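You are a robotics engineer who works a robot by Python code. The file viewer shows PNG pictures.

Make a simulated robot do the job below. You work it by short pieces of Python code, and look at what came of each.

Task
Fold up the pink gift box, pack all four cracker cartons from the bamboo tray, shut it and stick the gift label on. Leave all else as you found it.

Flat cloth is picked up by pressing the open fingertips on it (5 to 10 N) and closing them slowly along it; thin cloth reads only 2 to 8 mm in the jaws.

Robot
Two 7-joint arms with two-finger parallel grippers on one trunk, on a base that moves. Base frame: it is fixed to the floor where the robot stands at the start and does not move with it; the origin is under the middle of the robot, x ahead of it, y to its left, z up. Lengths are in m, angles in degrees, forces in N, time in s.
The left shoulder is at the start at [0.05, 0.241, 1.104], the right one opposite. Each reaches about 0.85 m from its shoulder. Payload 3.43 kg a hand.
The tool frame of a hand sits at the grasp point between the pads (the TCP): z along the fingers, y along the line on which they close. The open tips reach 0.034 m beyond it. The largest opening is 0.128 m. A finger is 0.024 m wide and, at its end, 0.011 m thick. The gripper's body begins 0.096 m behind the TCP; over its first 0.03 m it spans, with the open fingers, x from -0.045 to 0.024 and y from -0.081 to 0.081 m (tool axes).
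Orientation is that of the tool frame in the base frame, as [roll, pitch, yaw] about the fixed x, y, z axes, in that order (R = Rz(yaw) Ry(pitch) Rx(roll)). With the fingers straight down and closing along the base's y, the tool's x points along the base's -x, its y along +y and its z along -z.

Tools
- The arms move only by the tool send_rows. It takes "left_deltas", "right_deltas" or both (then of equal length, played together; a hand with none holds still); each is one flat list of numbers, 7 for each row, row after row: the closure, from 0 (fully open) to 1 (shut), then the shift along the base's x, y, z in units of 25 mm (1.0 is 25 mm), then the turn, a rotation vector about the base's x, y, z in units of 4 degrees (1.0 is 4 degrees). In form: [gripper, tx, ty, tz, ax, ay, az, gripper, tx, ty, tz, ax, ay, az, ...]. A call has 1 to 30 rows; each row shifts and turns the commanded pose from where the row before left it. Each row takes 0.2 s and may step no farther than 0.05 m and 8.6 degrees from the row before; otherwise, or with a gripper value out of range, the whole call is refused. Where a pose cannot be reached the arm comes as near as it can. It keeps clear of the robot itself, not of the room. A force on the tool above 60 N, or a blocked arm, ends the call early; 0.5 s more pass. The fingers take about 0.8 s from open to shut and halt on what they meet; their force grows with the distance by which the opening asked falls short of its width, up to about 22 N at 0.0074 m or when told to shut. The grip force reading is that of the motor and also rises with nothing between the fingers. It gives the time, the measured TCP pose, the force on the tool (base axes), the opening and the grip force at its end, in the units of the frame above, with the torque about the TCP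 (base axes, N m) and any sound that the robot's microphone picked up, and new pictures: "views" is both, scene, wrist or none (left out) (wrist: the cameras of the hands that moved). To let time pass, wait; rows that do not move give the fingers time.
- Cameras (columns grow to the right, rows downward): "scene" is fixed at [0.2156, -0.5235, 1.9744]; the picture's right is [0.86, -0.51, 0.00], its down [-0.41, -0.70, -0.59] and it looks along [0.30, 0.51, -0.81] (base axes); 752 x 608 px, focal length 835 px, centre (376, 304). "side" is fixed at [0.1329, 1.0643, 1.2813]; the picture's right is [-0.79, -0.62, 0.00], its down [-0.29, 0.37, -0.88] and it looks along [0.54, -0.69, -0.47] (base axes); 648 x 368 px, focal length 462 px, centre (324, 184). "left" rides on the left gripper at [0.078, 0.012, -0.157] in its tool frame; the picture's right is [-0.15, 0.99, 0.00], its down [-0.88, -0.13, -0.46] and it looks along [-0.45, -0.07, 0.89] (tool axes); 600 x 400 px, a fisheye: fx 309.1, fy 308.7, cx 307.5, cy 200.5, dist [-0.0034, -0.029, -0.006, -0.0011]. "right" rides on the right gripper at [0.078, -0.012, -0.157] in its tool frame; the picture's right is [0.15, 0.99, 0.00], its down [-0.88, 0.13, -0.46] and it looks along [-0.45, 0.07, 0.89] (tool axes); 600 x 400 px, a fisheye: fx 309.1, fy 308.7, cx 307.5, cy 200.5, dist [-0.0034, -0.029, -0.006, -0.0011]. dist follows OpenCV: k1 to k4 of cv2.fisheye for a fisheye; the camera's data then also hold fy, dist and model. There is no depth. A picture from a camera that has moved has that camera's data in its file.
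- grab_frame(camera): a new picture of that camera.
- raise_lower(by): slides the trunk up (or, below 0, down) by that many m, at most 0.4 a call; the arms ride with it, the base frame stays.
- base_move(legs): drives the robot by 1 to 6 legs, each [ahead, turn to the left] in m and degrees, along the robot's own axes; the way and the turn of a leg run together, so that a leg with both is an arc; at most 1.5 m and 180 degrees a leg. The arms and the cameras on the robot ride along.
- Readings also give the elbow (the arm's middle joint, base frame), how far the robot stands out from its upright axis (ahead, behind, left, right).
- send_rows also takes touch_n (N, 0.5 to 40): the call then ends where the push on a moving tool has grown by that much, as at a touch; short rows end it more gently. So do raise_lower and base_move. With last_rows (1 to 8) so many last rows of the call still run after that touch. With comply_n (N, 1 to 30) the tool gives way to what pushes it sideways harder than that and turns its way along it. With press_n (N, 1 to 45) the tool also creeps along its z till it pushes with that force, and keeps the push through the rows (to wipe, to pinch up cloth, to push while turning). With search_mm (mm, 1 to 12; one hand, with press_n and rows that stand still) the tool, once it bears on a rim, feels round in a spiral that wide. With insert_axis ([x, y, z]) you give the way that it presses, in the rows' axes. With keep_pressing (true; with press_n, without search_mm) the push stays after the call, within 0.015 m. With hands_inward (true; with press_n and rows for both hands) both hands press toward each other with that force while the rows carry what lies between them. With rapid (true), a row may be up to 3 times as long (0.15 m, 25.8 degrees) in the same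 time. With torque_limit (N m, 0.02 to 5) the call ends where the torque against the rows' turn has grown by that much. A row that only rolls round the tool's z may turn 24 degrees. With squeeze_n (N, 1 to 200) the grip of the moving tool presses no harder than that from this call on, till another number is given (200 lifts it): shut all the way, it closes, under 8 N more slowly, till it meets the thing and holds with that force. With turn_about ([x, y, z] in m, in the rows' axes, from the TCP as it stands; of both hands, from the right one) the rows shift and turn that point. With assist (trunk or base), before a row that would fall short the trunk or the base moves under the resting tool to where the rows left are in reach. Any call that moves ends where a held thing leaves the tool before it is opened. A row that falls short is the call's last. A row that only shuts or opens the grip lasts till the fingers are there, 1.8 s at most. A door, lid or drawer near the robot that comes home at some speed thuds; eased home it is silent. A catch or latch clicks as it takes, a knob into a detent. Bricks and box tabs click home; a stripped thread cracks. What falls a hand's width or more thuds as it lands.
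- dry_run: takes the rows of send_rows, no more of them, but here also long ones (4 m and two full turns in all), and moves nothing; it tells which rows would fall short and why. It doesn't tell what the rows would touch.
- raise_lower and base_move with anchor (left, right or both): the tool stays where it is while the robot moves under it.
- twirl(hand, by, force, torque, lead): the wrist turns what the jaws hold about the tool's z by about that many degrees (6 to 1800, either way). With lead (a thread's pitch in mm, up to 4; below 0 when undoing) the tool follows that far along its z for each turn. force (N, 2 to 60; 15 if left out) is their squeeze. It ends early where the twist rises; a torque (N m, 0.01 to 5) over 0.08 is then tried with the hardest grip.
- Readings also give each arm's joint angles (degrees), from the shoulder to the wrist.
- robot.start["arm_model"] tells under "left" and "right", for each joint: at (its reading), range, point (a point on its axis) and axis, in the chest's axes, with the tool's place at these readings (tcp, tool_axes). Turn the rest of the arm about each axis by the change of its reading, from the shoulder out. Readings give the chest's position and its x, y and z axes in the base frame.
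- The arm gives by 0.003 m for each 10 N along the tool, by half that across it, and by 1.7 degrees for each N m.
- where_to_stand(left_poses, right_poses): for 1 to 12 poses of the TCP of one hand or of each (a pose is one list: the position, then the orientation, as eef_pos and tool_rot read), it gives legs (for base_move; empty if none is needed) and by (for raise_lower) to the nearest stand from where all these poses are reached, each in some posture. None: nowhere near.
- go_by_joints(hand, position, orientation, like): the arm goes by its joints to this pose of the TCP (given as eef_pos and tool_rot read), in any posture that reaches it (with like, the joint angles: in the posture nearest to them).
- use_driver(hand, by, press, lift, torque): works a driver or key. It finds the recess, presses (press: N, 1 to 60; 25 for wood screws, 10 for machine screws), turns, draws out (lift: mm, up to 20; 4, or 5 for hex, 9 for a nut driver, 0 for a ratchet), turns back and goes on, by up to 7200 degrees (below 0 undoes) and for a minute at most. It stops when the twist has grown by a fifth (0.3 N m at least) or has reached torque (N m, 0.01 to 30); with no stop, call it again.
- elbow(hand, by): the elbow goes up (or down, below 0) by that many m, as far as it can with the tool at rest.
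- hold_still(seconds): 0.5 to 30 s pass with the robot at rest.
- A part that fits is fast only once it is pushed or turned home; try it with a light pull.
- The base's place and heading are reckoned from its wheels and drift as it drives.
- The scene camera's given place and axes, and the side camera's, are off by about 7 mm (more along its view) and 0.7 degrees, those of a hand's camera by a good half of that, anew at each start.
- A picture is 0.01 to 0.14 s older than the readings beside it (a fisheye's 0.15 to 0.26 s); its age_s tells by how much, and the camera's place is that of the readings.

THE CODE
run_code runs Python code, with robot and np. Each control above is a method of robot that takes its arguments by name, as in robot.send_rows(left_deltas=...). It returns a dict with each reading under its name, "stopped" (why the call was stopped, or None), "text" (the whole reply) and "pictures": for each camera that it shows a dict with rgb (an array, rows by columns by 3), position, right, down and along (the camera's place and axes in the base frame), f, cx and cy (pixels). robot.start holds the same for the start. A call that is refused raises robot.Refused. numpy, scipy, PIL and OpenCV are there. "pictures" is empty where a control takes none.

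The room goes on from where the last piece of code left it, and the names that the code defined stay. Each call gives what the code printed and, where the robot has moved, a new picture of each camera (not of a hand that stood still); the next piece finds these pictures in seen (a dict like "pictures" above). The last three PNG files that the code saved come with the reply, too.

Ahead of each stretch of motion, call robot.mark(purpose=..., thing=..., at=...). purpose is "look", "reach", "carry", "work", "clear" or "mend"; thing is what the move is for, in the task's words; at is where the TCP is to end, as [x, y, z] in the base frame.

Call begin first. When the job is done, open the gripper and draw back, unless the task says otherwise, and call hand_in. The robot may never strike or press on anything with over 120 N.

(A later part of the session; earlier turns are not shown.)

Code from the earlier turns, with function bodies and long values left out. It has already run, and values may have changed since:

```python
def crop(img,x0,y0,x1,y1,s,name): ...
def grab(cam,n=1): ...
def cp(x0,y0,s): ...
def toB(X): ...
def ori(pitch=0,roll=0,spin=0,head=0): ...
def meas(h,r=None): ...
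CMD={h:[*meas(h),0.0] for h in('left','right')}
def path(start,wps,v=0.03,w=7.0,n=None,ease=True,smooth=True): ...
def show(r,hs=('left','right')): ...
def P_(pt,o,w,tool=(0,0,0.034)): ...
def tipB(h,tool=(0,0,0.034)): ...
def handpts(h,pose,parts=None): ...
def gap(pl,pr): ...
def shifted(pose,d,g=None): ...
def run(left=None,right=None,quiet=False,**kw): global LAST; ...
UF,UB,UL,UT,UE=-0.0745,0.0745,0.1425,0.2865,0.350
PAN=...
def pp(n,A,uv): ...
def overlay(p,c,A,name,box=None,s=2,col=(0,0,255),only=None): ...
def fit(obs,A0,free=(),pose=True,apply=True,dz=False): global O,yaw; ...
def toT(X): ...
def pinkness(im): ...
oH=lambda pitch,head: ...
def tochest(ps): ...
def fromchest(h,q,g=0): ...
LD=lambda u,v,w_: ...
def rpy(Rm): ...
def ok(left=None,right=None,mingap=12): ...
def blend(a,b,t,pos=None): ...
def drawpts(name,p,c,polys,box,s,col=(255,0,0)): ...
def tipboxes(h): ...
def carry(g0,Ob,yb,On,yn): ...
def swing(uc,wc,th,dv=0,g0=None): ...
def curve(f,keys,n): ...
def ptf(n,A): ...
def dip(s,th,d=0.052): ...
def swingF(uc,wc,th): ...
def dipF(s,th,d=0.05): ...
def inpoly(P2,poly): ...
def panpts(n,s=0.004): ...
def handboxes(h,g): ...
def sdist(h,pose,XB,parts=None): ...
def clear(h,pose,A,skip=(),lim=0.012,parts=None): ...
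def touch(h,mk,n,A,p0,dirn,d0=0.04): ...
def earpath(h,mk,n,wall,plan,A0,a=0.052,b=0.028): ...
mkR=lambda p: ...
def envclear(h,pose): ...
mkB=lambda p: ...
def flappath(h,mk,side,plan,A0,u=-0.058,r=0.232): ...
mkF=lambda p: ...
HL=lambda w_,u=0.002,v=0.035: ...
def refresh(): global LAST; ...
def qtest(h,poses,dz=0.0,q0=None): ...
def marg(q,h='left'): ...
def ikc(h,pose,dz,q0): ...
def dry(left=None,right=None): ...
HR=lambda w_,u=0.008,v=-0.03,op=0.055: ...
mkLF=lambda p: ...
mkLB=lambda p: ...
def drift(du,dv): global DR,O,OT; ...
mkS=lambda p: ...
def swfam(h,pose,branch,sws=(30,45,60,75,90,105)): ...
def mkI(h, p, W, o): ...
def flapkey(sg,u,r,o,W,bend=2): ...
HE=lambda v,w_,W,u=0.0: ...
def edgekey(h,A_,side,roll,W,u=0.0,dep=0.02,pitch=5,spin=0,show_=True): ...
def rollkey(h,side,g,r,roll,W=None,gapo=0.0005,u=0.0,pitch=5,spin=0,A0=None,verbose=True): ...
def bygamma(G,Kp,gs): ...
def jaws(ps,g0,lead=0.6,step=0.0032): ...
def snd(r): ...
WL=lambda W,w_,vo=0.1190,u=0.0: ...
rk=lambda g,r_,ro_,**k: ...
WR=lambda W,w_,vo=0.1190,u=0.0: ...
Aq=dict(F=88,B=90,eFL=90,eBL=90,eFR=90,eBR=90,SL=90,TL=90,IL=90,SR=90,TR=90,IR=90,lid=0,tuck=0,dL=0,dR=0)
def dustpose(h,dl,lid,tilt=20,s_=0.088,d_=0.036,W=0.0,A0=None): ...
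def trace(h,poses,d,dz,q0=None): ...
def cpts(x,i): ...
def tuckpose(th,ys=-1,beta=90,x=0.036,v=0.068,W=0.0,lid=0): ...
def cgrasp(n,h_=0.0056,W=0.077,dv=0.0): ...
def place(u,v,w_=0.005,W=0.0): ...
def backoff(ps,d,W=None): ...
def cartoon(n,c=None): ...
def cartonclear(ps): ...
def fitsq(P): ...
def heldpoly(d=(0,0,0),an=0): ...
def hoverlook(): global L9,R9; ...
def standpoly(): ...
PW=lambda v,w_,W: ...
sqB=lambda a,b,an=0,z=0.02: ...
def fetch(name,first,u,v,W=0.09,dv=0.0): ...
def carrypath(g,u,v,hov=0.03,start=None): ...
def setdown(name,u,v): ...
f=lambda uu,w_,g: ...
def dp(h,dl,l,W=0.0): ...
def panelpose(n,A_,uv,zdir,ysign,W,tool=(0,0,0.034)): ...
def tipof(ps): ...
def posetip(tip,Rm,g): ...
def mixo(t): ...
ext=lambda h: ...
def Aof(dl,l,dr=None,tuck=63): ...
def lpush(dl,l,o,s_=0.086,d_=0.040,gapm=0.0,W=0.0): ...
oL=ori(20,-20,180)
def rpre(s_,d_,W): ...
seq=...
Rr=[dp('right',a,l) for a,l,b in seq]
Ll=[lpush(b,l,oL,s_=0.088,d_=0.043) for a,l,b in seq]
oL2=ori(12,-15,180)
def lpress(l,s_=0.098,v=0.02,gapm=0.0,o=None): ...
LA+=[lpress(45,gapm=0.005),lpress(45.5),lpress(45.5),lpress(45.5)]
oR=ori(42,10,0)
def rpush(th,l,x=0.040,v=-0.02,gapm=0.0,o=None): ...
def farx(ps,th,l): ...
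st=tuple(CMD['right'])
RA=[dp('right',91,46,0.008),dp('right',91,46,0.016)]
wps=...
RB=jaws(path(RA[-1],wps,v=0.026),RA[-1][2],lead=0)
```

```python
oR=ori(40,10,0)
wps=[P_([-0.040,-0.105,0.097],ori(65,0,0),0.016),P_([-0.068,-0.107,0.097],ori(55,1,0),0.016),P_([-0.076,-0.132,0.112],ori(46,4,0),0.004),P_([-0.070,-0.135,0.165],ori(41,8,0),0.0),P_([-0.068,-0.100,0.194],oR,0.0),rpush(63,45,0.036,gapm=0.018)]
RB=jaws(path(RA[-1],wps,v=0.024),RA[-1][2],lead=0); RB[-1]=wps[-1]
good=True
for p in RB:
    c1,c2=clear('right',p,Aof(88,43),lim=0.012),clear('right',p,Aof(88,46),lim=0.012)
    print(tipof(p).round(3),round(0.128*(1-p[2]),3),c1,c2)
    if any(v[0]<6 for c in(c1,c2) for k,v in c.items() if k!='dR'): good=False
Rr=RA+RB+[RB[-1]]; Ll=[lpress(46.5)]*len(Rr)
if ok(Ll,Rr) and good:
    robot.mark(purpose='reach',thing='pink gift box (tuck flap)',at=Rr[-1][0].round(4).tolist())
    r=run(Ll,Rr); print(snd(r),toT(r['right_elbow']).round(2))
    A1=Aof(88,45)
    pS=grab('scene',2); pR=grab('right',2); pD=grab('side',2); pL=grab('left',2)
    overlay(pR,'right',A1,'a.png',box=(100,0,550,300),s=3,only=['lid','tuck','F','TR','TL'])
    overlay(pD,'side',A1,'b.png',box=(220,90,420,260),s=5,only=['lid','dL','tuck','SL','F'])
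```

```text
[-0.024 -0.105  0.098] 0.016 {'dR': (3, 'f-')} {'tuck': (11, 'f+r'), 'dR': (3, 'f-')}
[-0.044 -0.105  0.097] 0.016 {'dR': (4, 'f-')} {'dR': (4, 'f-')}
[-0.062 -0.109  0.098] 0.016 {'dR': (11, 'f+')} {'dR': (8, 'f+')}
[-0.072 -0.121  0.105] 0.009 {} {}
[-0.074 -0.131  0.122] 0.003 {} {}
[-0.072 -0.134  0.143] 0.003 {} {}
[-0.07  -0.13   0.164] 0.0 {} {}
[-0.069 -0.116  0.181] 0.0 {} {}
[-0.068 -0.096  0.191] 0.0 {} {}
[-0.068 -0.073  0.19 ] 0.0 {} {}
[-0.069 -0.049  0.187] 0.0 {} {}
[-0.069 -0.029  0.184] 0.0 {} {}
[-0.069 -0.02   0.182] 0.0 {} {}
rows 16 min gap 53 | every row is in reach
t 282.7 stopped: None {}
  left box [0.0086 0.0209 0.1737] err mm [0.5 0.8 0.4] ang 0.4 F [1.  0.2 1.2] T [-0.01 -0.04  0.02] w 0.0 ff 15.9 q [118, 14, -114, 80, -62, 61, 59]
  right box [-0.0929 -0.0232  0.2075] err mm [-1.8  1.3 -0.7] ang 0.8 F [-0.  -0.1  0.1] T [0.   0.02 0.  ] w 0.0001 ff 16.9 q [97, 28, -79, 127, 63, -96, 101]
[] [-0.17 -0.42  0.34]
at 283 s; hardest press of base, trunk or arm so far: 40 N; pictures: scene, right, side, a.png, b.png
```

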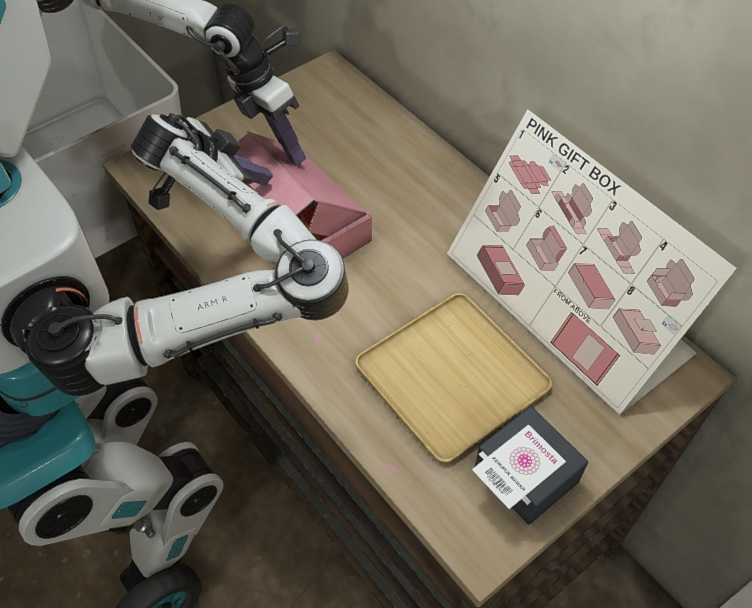

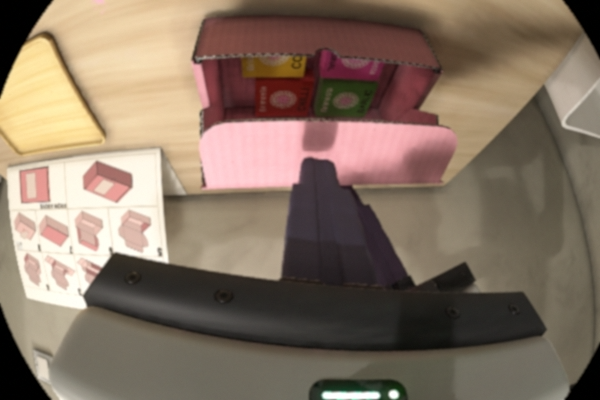

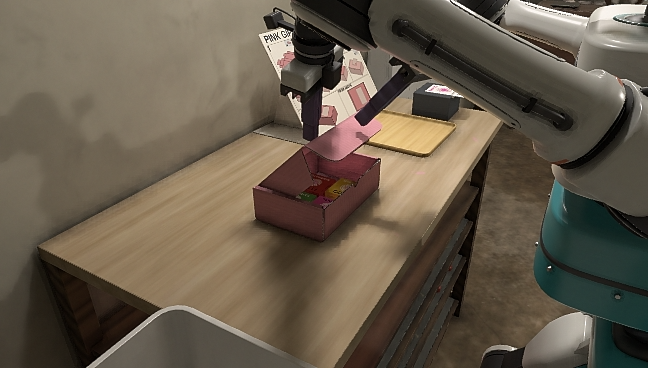

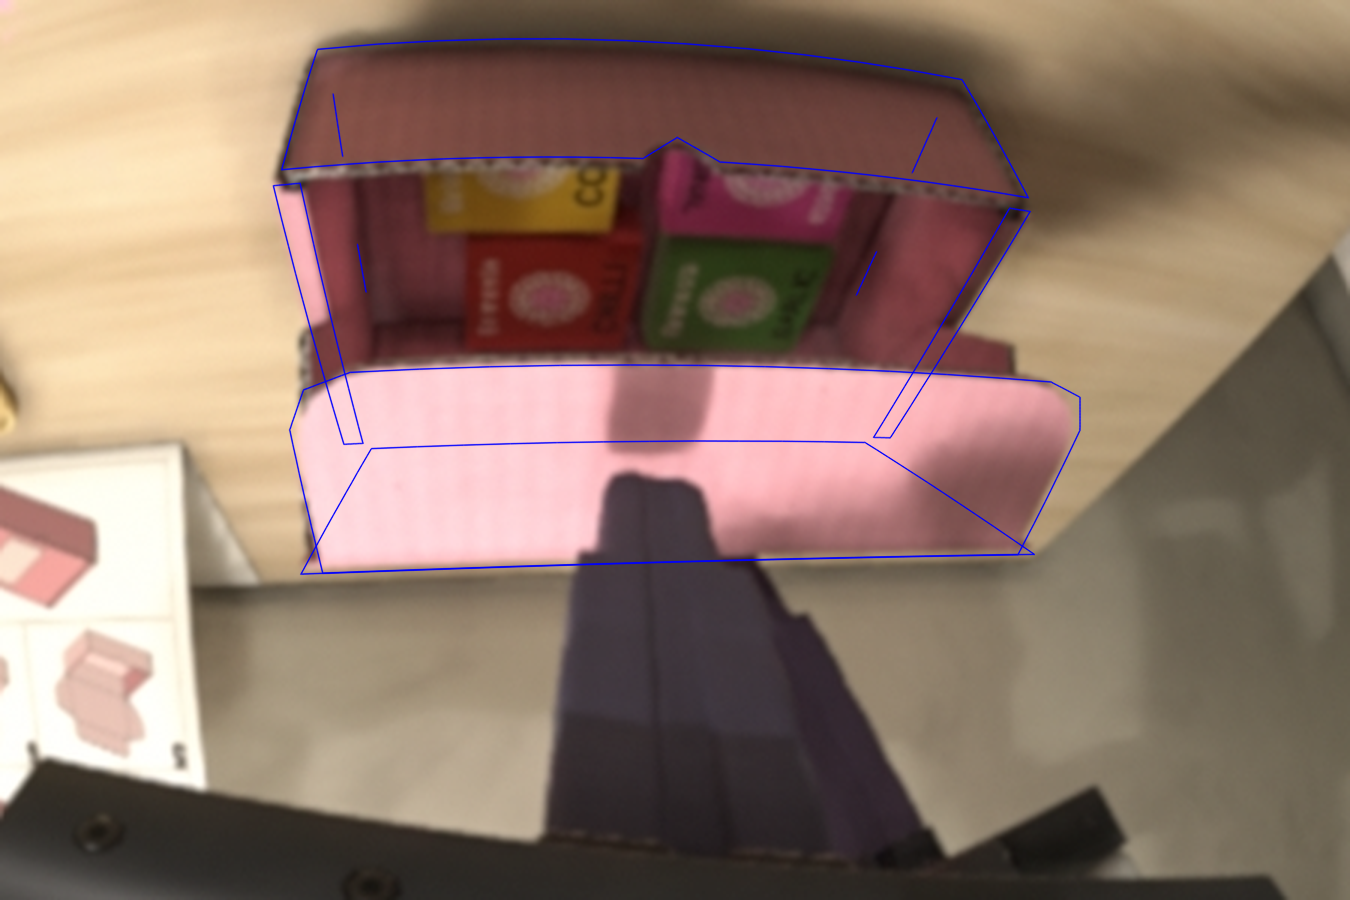

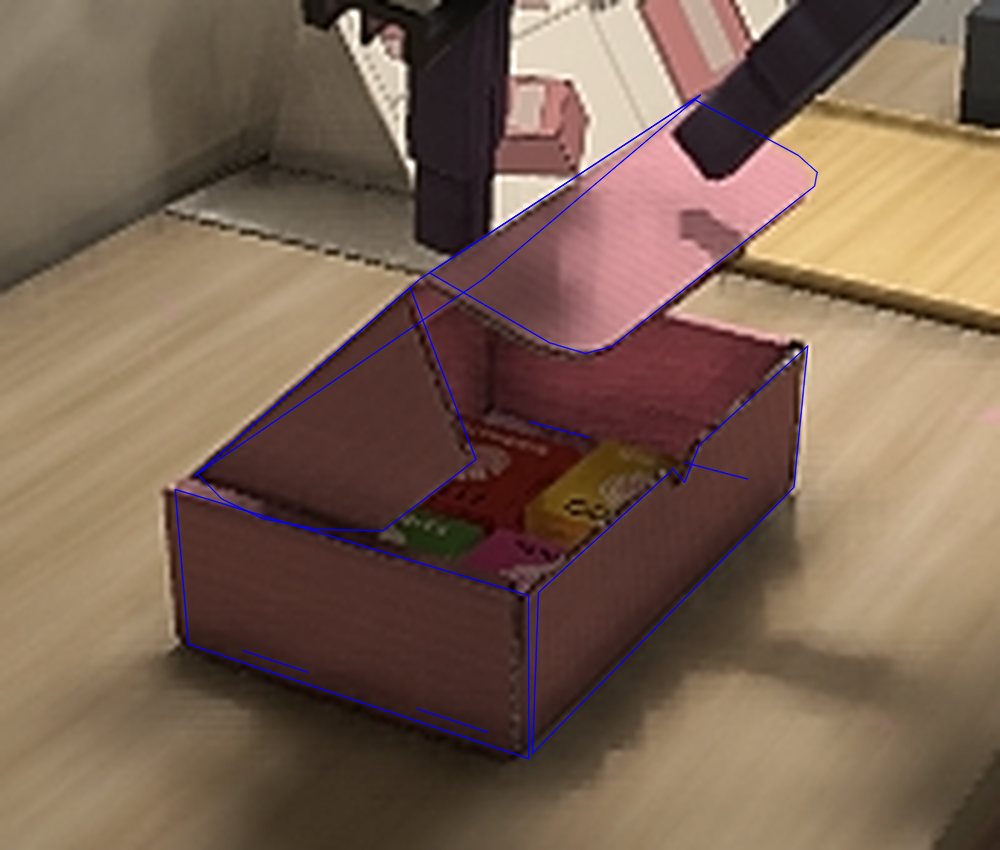

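```python
seq=[(63,45.5,.040,.008),(66,46,.041,0),(74,47,.043,0),(82,49,.046,0),(90,51,.049,0),(98,53,.051,0),(105,55,.052,0),(110,57,.052,0),(113,59,.051,0),(114,60,.050,0),(114,60,.050,0)]
Rr=[rpush(th,l,x,gapm=g) for th,l,x,g in seq]; Ll=[lpress(l+1) for th,l,x,g in seq]
for p,(th,l,x,g) in zip(Rr,seq): print(tipof(p).round(3),farx(p,th,l),clear('right',p,Aof(89,l,tuck=th),skip=('tuck',),lim=0.015))
if ok(Ll,Rr):
    robot.mark(purpose='work',thing='pink gift box (fold the tuck flap under)',at=Rr[-1][0].round(4).tolist())
    r=run(Ll,Rr); print(snd(r))
    A1=Aof(88,60,tuck=112)
    pS=grab('scene',2); pR=grab('right',2); pD=grab('side',2); pL=grab('left',2)
    overlay(pR,'right',A1,'a.png',box=(50,0,600,300),s=2,only=['lid','tuck','F'])
    overlay(pD,'side',A1,'b.png',box=(220,90,420,260),s=5,only=['lid','dL','tuck','SL','F'])
```

```text
[-0.071 -0.02   0.17 ] 0.051 {}
[-0.069 -0.02   0.158] 0.052 {}
[-0.07  -0.02   0.148] 0.055 {}
[-0.071 -0.02   0.134] 0.036 {}
[-0.072 -0.02   0.123] 0.04 {}
[-0.071 -0.02   0.113] 0.042 {}
[-0.068 -0.02   0.104] 0.044 {}
[-0.066 -0.02   0.098] 0.045 {}
[-0.065 -0.02   0.093] 0.045 {}
[-0.065 -0.02   0.091] 0.044 {'F': (15, 'f-')}
[-0.065 -0.02   0.091] 0.044 {'F': (15, 'f-')}
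rows 11 min gap 50 | every row is in reach
t 284.9 stopped: None {}
  left box [-0.0077  0.0215  0.1547] err mm [-0.9  1.4  1.1] ang 0.4 F [ 2.4 -0.9  1.8] T [-0.02 -0.04 -0.01] w 0.0 ff 16.4 q [118, 15, -116, 85, -65, 57, 63]
  right box [-0.0884 -0.0231  0.1153] err mm [-1.9  1.4 -1.6] ang 0.8 F [-2.4 -0.8  1.4] T [-0.01 -0.02 -0.02] w 0.0001 ff 17.8 q [87, 28, -90, 129, 46, -91, 105]
[]
at 285 s; hardest press of base, trunk or arm so far: 40 N; pictures: scene, right, left, side, a.png, b.png
```

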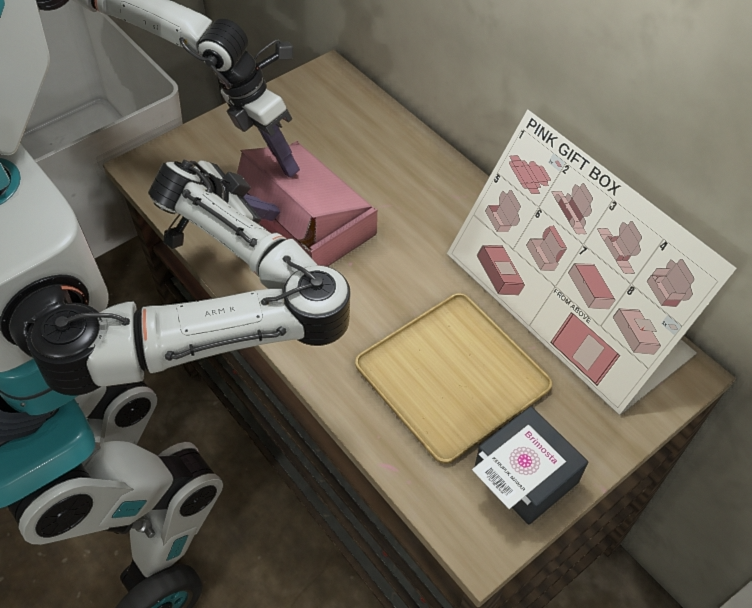

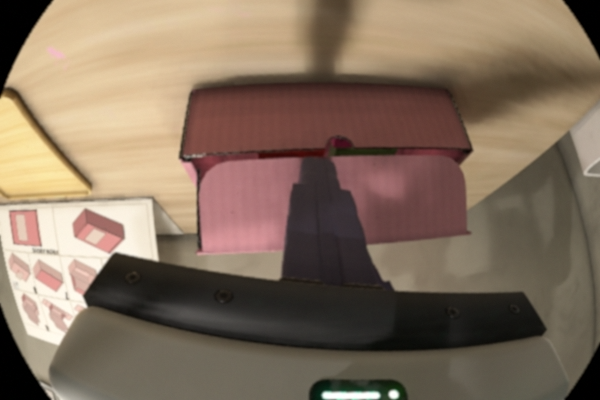

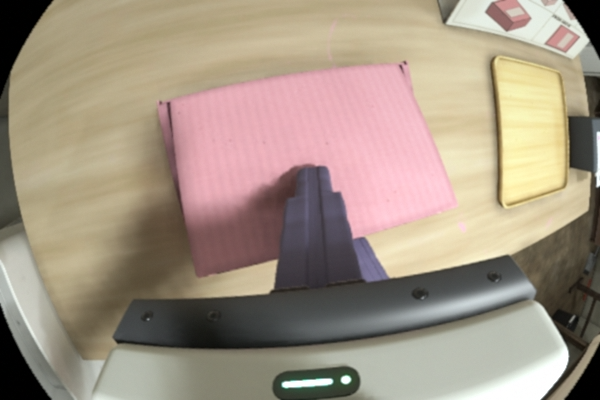

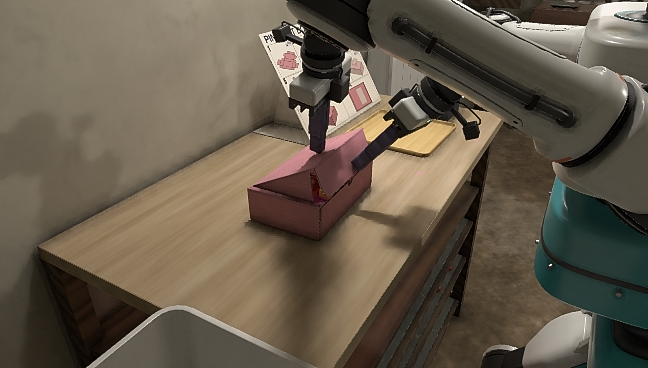

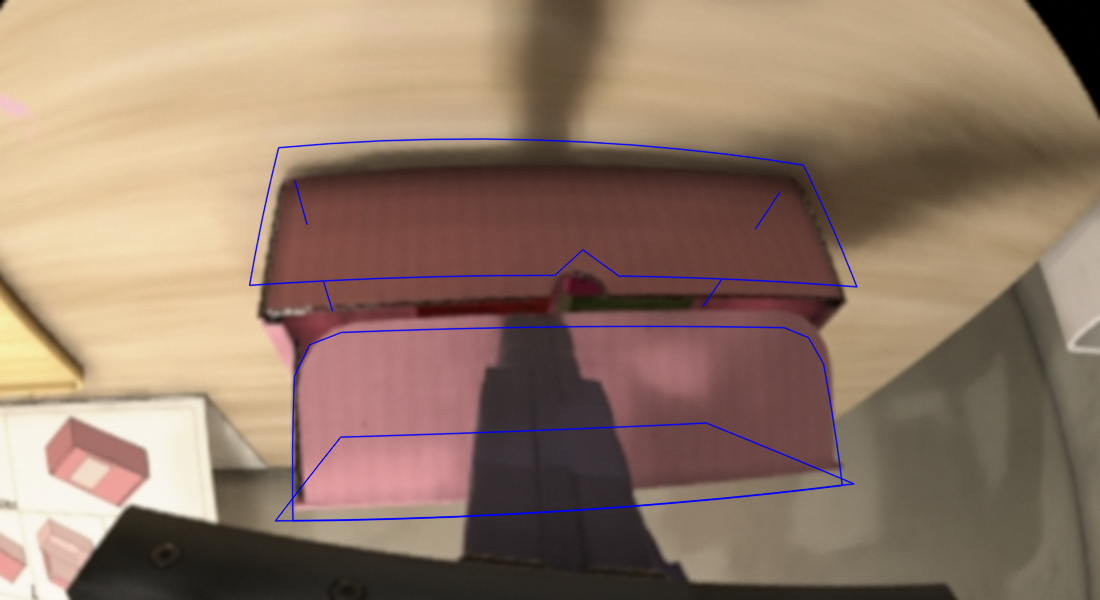

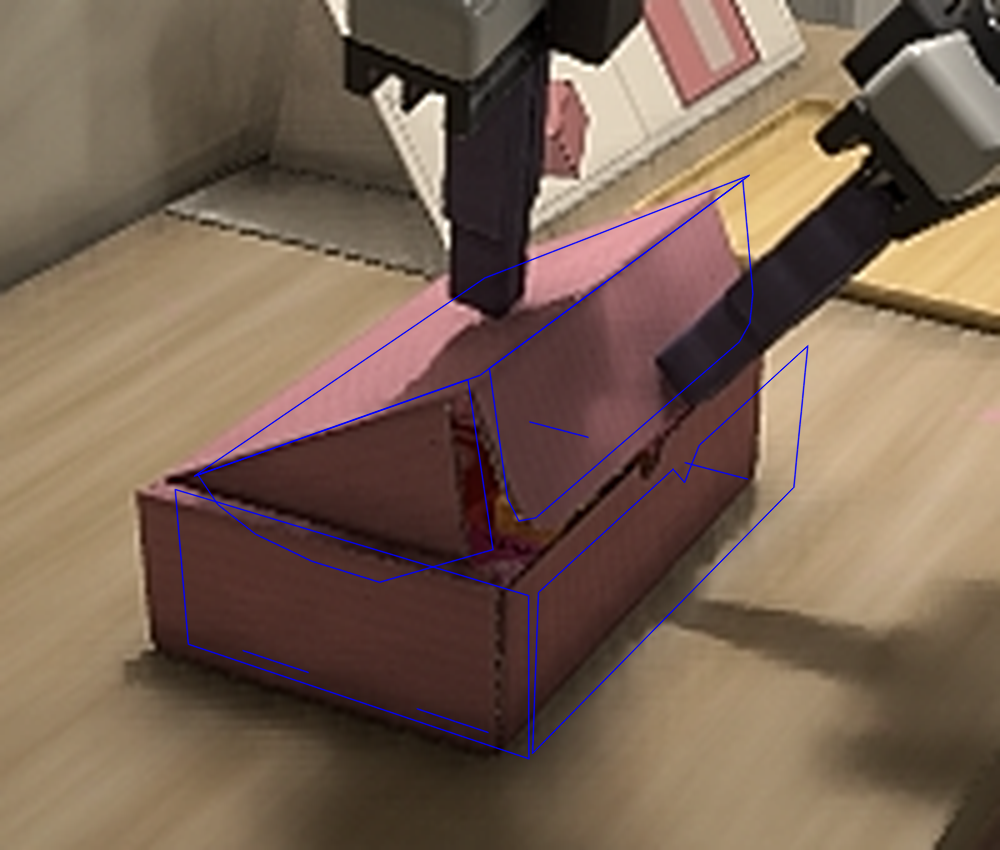

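```python
pS=grab('scene',3); pR=grab('right',3); pD=grab('side',4); pL=grab('left',3)
crop(pR['rgb'],160,70,490,270,4,'a.png')
crop(pD['rgb'],235,115,385,250,8,'b.png')
crop(pS['rgb'],230,130,390,275,7,'c.png')
print(PAN['F'],PAN['SL'],PAN['SR'])
```

```text
('base', (-0.0745, 0), (0, 1, 0), [(-0.0745, -0.1125), (-0.0745, 0.1125), (-0.142, 0.1125), (-0.142, 0.011), (-0.131, 0), (-0.142, -0.011), (-0.142, -0.1125)]) ('base', (0, 0.116), (1, 0, 0), [(-0.075, 0.116), (0.075, 0.116), (0.075, 0.1835), (-0.075, 0.1835)]) ('base', (0, -0.116), (-1, 0, 0), [(-0.075, -0.116), (0.075, -0.116), (0.075, -0.1835), (-0.075, -0.1835)])
at 285 s; hardest press of base, trunk or arm so far: 40 N; pictures: a.png, b.png, c.png
```

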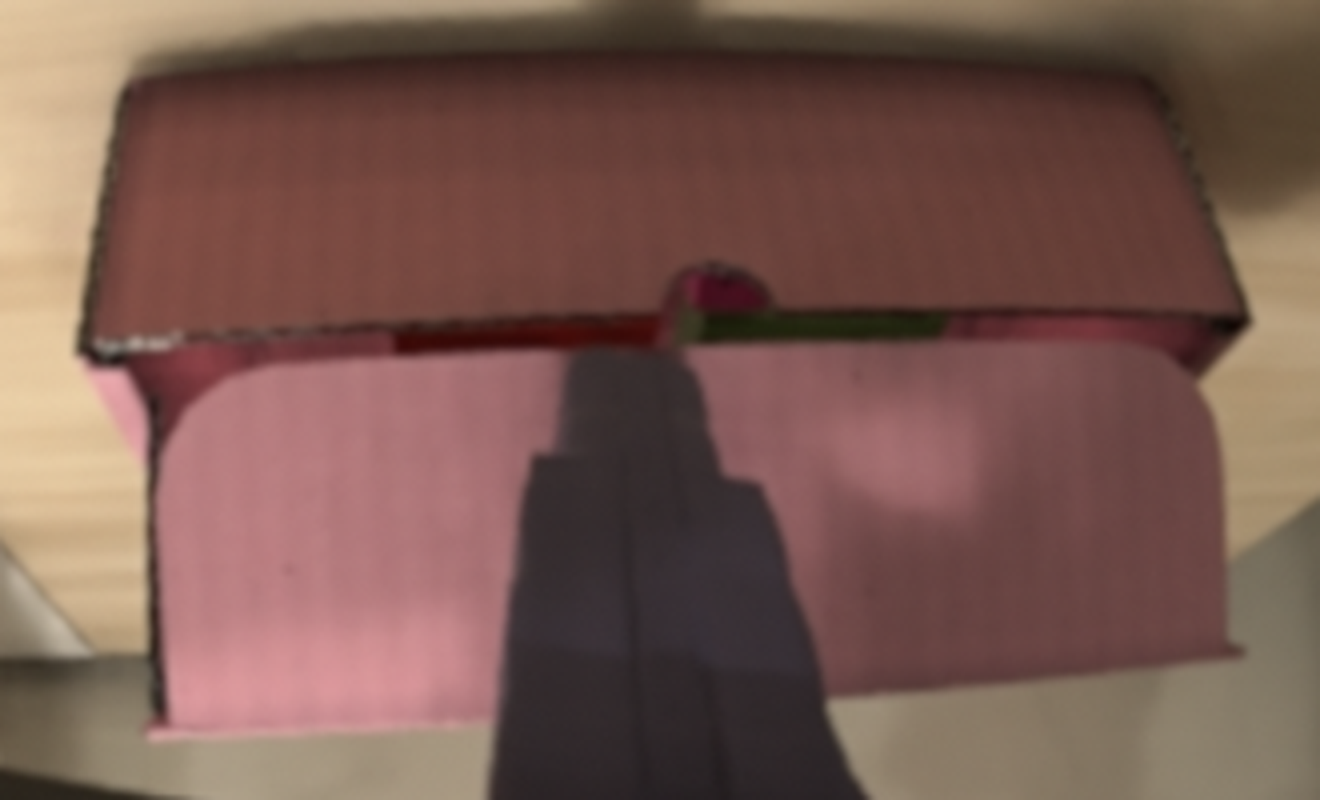

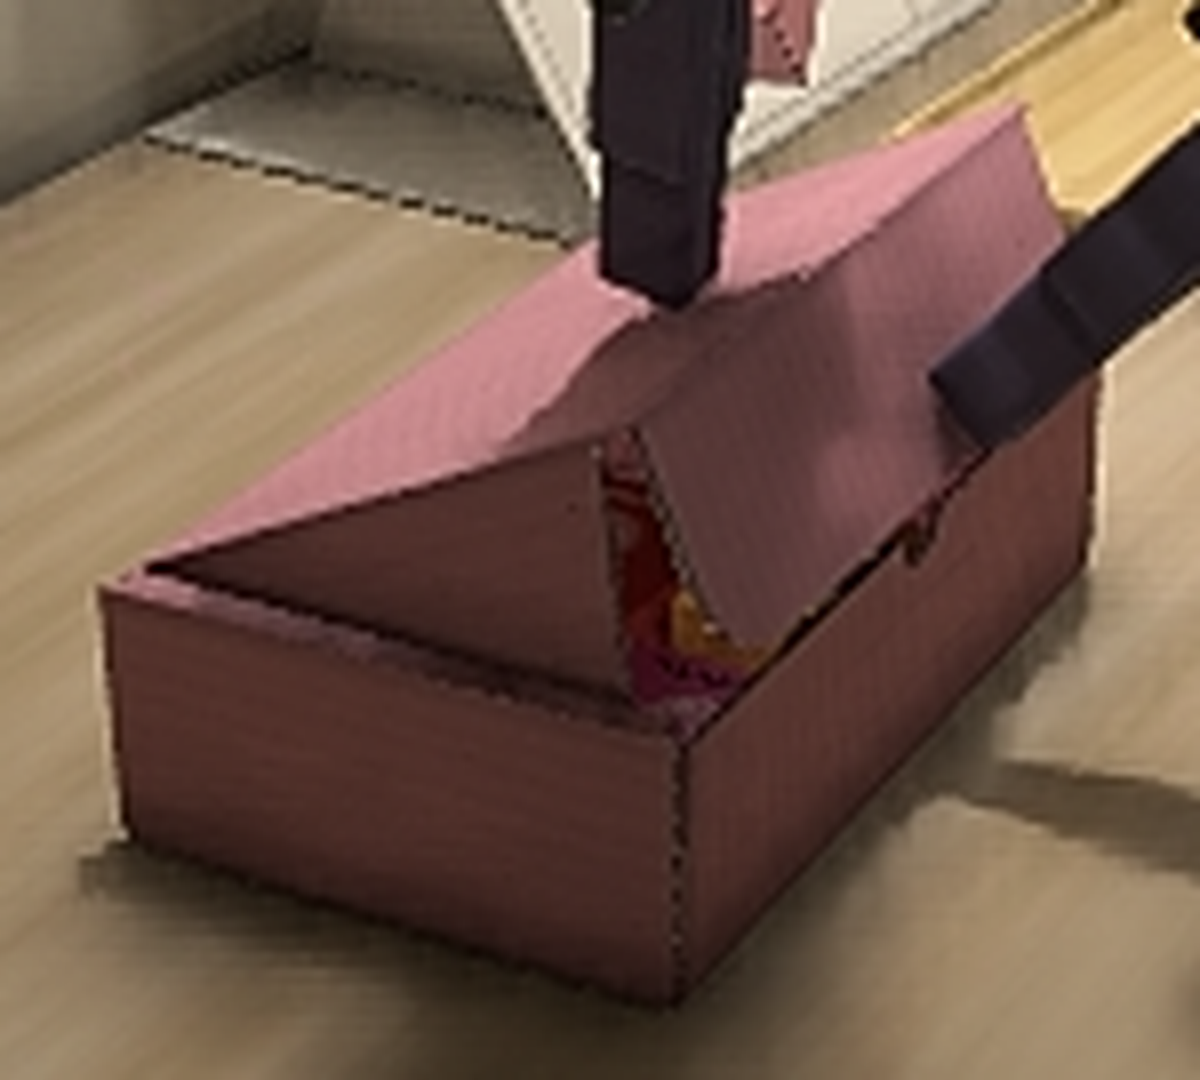

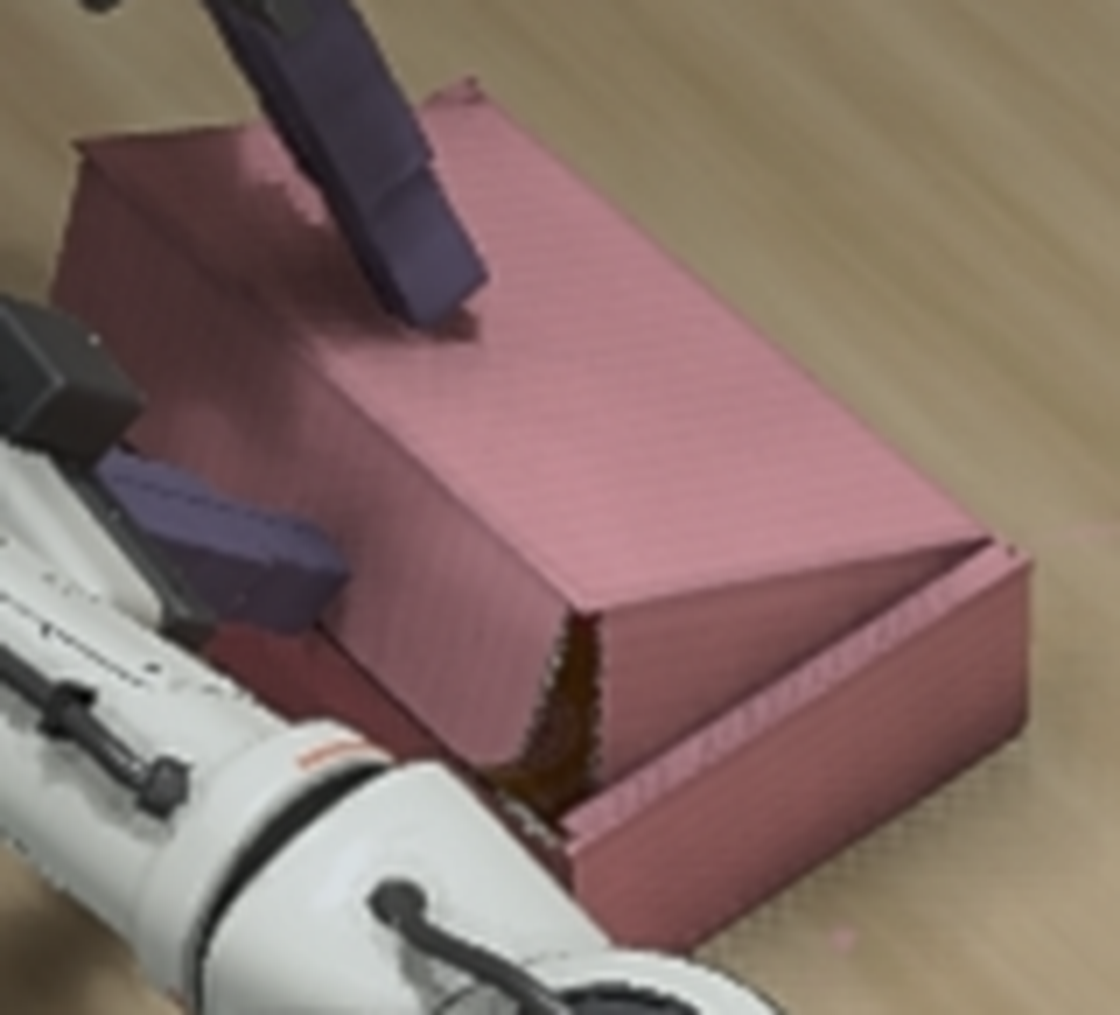

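```python
cR=cp(160,70,4); cD=cp(235,115,8); cS=cp(230,130,7)
Aq['F']=90
obs=[(pR,'right','F',(-0.142,-0.1125),cR(98,346)),(pR,'right','F',(-0.142,0.1125),cR(1238,315)),(pR,'right','F',(-0.131,0),cR(712,268)),
     (pR,'right','lid',(0.2865,-0.105),cR(147,732)),(pR,'right','lid',(0.2865,0.105),cR(1245,650)),
     (pD,'side','SL',(-0.075,0.1835),cD(680,742)),(pD,'side','SL',(0.075,0.1835),cD(108,597)),(pD,'side','SL',(-0.075,0.116),cD(675,998)),(pD,'side','SL',(0.075,0.116),cD(130,830)),
     (pD,'side','lid',(0.2865,0.105),cD(618,432)),(pD,'side','lid',(0.2865,-0.105),cD(1022,105)),
     (pS,'scene','SR',(-0.075,-0.1835),cS(574,848)),(pS,'scene','SR',(0.075,-0.1835),cS(1026,562)),(pS,'scene','SR',(0.075,-0.116),cS(1024,722)),(pS,'scene','lid',(0.2865,-0.105),cS(586,612)),(pS,'scene','lid',(0.2865,0.105),cS(80,148)),
     (pR,'right','tuck',(0.346,-0.094),cR(185,412)),(pR,'right','tuck',(0.346,0.094),cR(1195,380)),(pS,'scene','tuck',(0.346,-0.094),cS(515,760)),(pD,'side','tuck',(0.346,0.094),cD(735,638))]
A1=fit(obs,Aof(88,62,tuck=98),free=('lid','tuck'),apply=True)
overlay(pR,'right',A1,'a.png',box=(160,70,490,270),s=4,only=['lid','tuck','F'])
overlay(pD,'side',A1,'b.png',box=(235,115,385,250),s=8,only=['lid','dL','tuck','SL','F'])
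print('tuck tip',pp('tuck',A1,[(0.35,0)])[0].round(4))
for h in('left','right'):
    p,Rm=meas(h); ps=(p,Rm,1.0); print(h,tipB(h).round(4),clear(h,ps,A1,lim=0.02))
print(farx((*meas('right'),1),A1['tuck'],A1['lid']))
r=robot.hold_still(seconds=0.5) if False else None
```

```text
shift mm [14.4  3.8 -0. ] turn 2.31 {'lid': 62.9, 'tuck': 96.5} res [[-0.9, 2.1], [1.9, 2.4], [-0.0, 1.1], [-0.9, 2.6], [0.8, 3.7], [0.5, 0.0], [0.0, -1.5], [1.4, 0.5], [0.2, 0.3], [-0.1, -1.0], [-0.2, -1.2], [-1.0, 0.1], [-0.1, -1.4], [-0.1, 0.3], [0.8, -1.5], [-0.6, -1.9], [0.6, -3.5], [-1.7, -3.2], [-0.7, 1.3], [-0.6, 2.0]]
tuck tip [-0.076   0.      0.0742]
left [-0.0145  0.0095  0.1226] {'lid': (0, 'f-')}
right [-0.0817 -0.0195  0.0896] {'F': (19, 'f-'), 'tuck': (5, 'f+')}
0.043
at 285 s; hardest press of base, trunk or arm so far: 40 N; pictures: a.png, b.png
```

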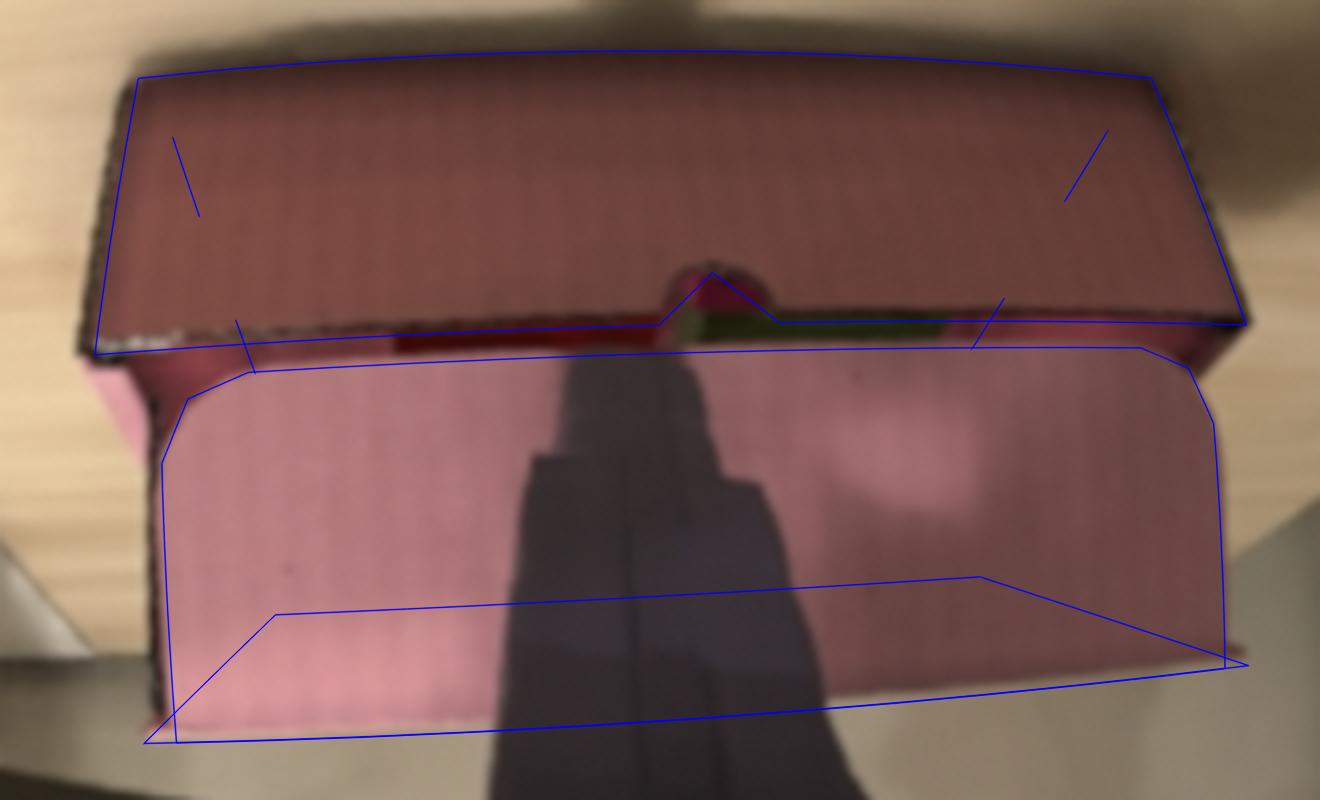

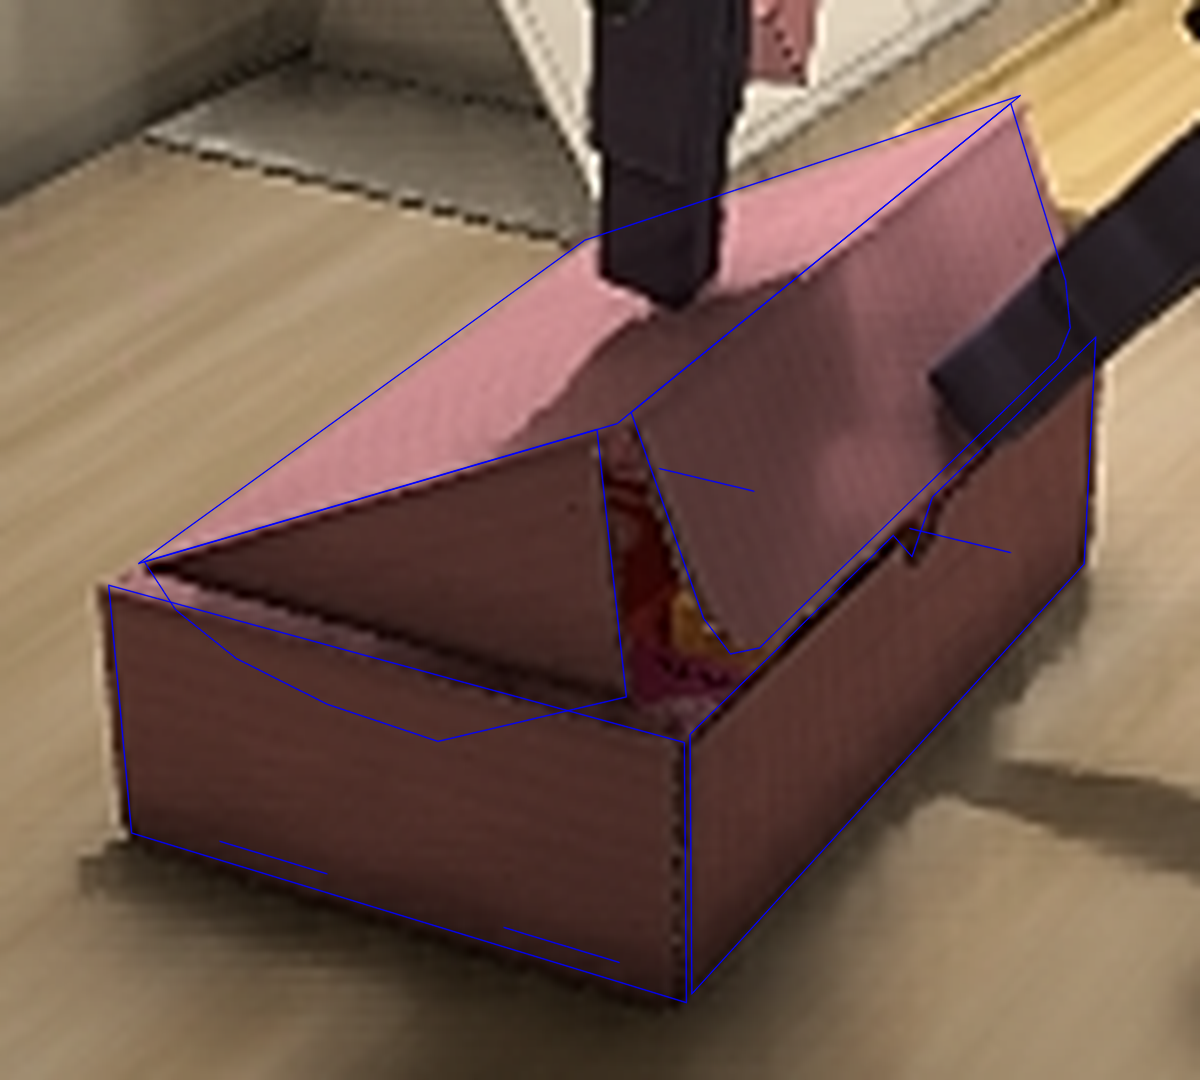

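```python
r=robot.hold_still(seconds=0.8); LAST=r; show(r); print(r['text'][:1500])
```

```text
t 285.7 stopped: None {}
  left box [-0.0215  0.0186  0.1546] err mm [-0.9  1.5  1. ] ang 0.4 F [ 2.2 -0.5  0.5] T [-0.03 -0.09 -0.02] w 0.0 ff 16.1 q [118, 15, -116, 85, -65, 57, 63]
  right box [-0.1037 -0.0228  0.1153] err mm [-1.8  1.4 -1.6] ang 0.8 F [-2.6 -1.1  0.8] T [-0.01  0.02 -0.03] w 0.0001 ff 17.1 q [87, 28, -90, 129, 46, -91, 105]
t: 285.7
left_eef_pos: [0.6311, 0.4477, 0.9568]
left_tool_rot: [164.4, -11.9, 11.2]
left_contact_force: [2.3, -0.1, 0.5]
left_mean force: [1.89, 0.2, 0.87]
left_wrist_torque: [-0.01, -0.09, -0.02]
left_grip_width: 0.0
left_finger_force: 16.1
left_joint angles: [117.7, 15.4, -115.7, 85.4, -64.9, 57.2, 62.8]
left_elbow: [0.3773, 0.717, 1.2427]
right_eef_pos: [0.5577, 0.3922, 0.9175]
right_tool_rot: [167.2, 39.2, 179.1]
right_contact_force: [-2.4, -1.6, 0.8]
right_mean force: [-2.6, -0.97, 0.7]
right_wrist_torque: [-0.01, 0.02, -0.03]
right_grip_width: 0.0001
right_finger_force: 17.1
right_joint angles: [86.8, 28.5, -89.6, 128.7, 46.2, -90.6, 104.6]
right_elbow: [0.4897, 0.0492, 1.0904]
trunk travel left (down, up): [-0.275, 0.126]
robot x, y, heading: [0.1039, 0.3688, 9.0]
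stands out: [0.594, 0.28, 0.375, 0.426]
chest position: [0.1049, 0.3688, 1.1085]
chest axes: [[0.9884, 0.152, 0.0002], [-0.152, 0.9884, 0.0], [-0.0002, -0.0001, 1.0]]
hardest press of base, trunk or arm so far: 40 N
stops so far: 1
at 286 s; hardest press of base, trunk or arm so far: 40 N; pictures: scene, side
```

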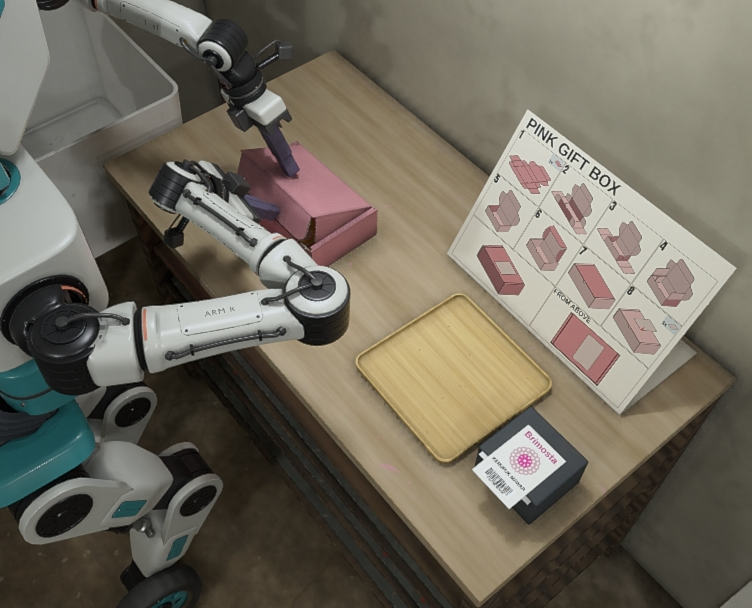

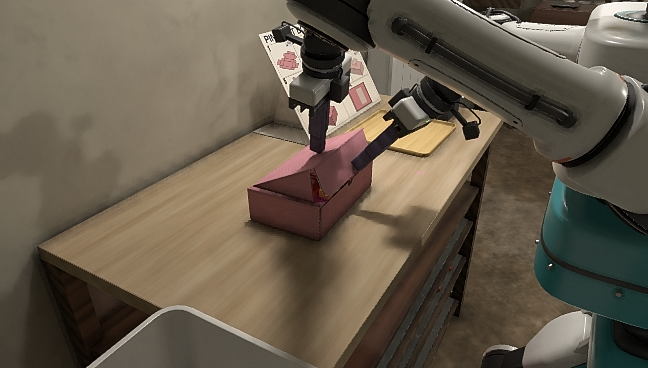

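```python
oR=ori(28,4,0); oL2=ori(10,-15,180)
def rfar(th,l,x=0.042,v=-0.004,gapm=0.0,o=None):
    o=oR if o is None else o
    A_=Aof(89,l,tuck=th); Rp,t=ptf('tuck',A_); nrm=-Rp[:,2]; a=np.radians(l+th)
    if nrm@[np.cos(a),0,np.sin(a)]<0: nrm=-nrm
    c=np.array([-.012,0,0.034]); C=np.array([[xx,y,0.034] for xx in(-.012,.012) for y in(-.0095,.0095)]); depth=(C@o.T@nrm).min()-c@o.T@nrm
    return P_(Rp@np.array([UT+x,v,0])+t+nrm*(0.0014+gapm-depth),o,0.0,tool=c)
# where the hands are now, in these terms
Rp,t=ptf('lid',A1); p,Rm=CMD['left'][:2]; print('left corner in lid frame',((toB(p+Rm@np.array([-.011,-.0095,.034]))-t)@Rp-[UL,0,0]).round(4))
print(tipof(tuple(CMD['right'])).round(4),tipof(rfar(96.5,63,v=-0.02,o=ori(40,10,0),gapm=0.002)).round(4))
print(tipof(tuple(CMD['left'])).round(4),tipof(lpress(63.5,0.112,0.017)).round(4))
oRi=lambda t:ori(40-12*t,10-6*t,0,-2.3*(1-t))
I_=[(93,62.5,.112,.15),(85,61,.112,.4),(76,59,.111,.7),(69,57.5,.102,.95),(67,57,.084,1),(67,57,.066,1),(68,57,.054,1),(70,57,.052,1)]
LI=[lpress(l+0.5+1.3*(0.112-s)/0.06,s,0.017-0.011*(0.112-s)/0.06) for th,l,s,t_ in I_]
RI=[rfar(th,l,0.042,-0.02+0.016*t_,gapm=0.002,o=oRi(t_)) for th,l,s,t_ in I_]
II=[(78,57),(87,57.5),(96,58),(104,58.5),(110,59),(112,60),(112,60),(112,60)]
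LII=[lpress(l+1.8,0.052,0.006) for th,l in II]; RII=[rfar(th,l) for th,l in II]
for a,b in zip(LI+LII,RI+RII): print(tipof(a).round(4),tipof(b).round(4),gap([a],[b]))
for th,l,x in[(112,64,.042),(112,67,.042),(111,69,.040)]: print(th,l,pp('tuck',Aof(89,l,tuck=th),[(0.35,0)])[0].round(4),clear('right',rfar(th,l,x),Aof(89,l,tuck=th)),gap([lpress(l+2,.052,.006)],[rfar(th,l,x)]))
ok(LI+LII,RI+RII)
```

```text
left corner in lid frame [0.1102 0.0172 0.0016]
[-0.0799 -0.0206  0.0912] [-0.0814 -0.0187  0.0878]
[-0.0139  0.0082  0.1214] [-0.0143  0.0083  0.1235]
[-0.0138  0.0083  0.1244] [-0.0834 -0.0161  0.0905] [54]
[-0.0124  0.0083  0.127 ] [-0.088  -0.0124  0.0983] [49]
[-0.0096  0.0081  0.1298] [-0.0917 -0.008   0.109 ] [44]
[-0.0006  0.0065  0.1272] [-0.0936 -0.0043  0.1178] [45]
[0.0148 0.0032 0.1179] [-0.0939 -0.0036  0.1206] [57]
[ 0.0298 -0.0001  0.108 ] [-0.0939 -0.0036  0.1206] [70]
[ 0.0399 -0.0023  0.1015] [-0.0935 -0.0036  0.1199] [78]
[ 0.0416 -0.0027  0.1004] [-0.0928 -0.0036  0.1187] [79]
[ 0.0416 -0.0027  0.1004] [-0.0879 -0.0036  0.1124] [76]
[ 0.0413 -0.0027  0.1001] [-0.0834 -0.0036  0.1066] [72]
[ 0.0411 -0.0027  0.0997] [-0.0781 -0.0036  0.1017] [67]
[ 0.0409 -0.0027  0.0993] [-0.073  -0.0036  0.098 ] [62]
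[ 0.0406 -0.0027  0.0989] [-0.069  -0.0036  0.0956] [59]
[ 0.0402 -0.0027  0.0981] [-0.0681 -0.0036  0.093 ] [58]
[ 0.0402 -0.0027  0.0981] [-0.0681 -0.0036  0.093 ] [58]
[ 0.0402 -0.0027  0.0981] [-0.0681 -0.0036  0.093 ] [58]
112 64 [-0.0594  0.      0.0678] {'F': (10, 'f-'), 'tuck': (2, 'f+')} [59]
112 67 [-0.0592  0.      0.0608] {'F': (4, 'f-'), 'tuck': (2, 'f+')} [59]
111 69 [-0.0599  0.      0.0561] {'F': (3, 'f-'), 'tuck': (1, 'f+')} [60]
rows 16 min gap 44 | every row is in reach
at 286 s; hardest press of base, trunk or arm so far: 40 N; pictures: scene, side
```

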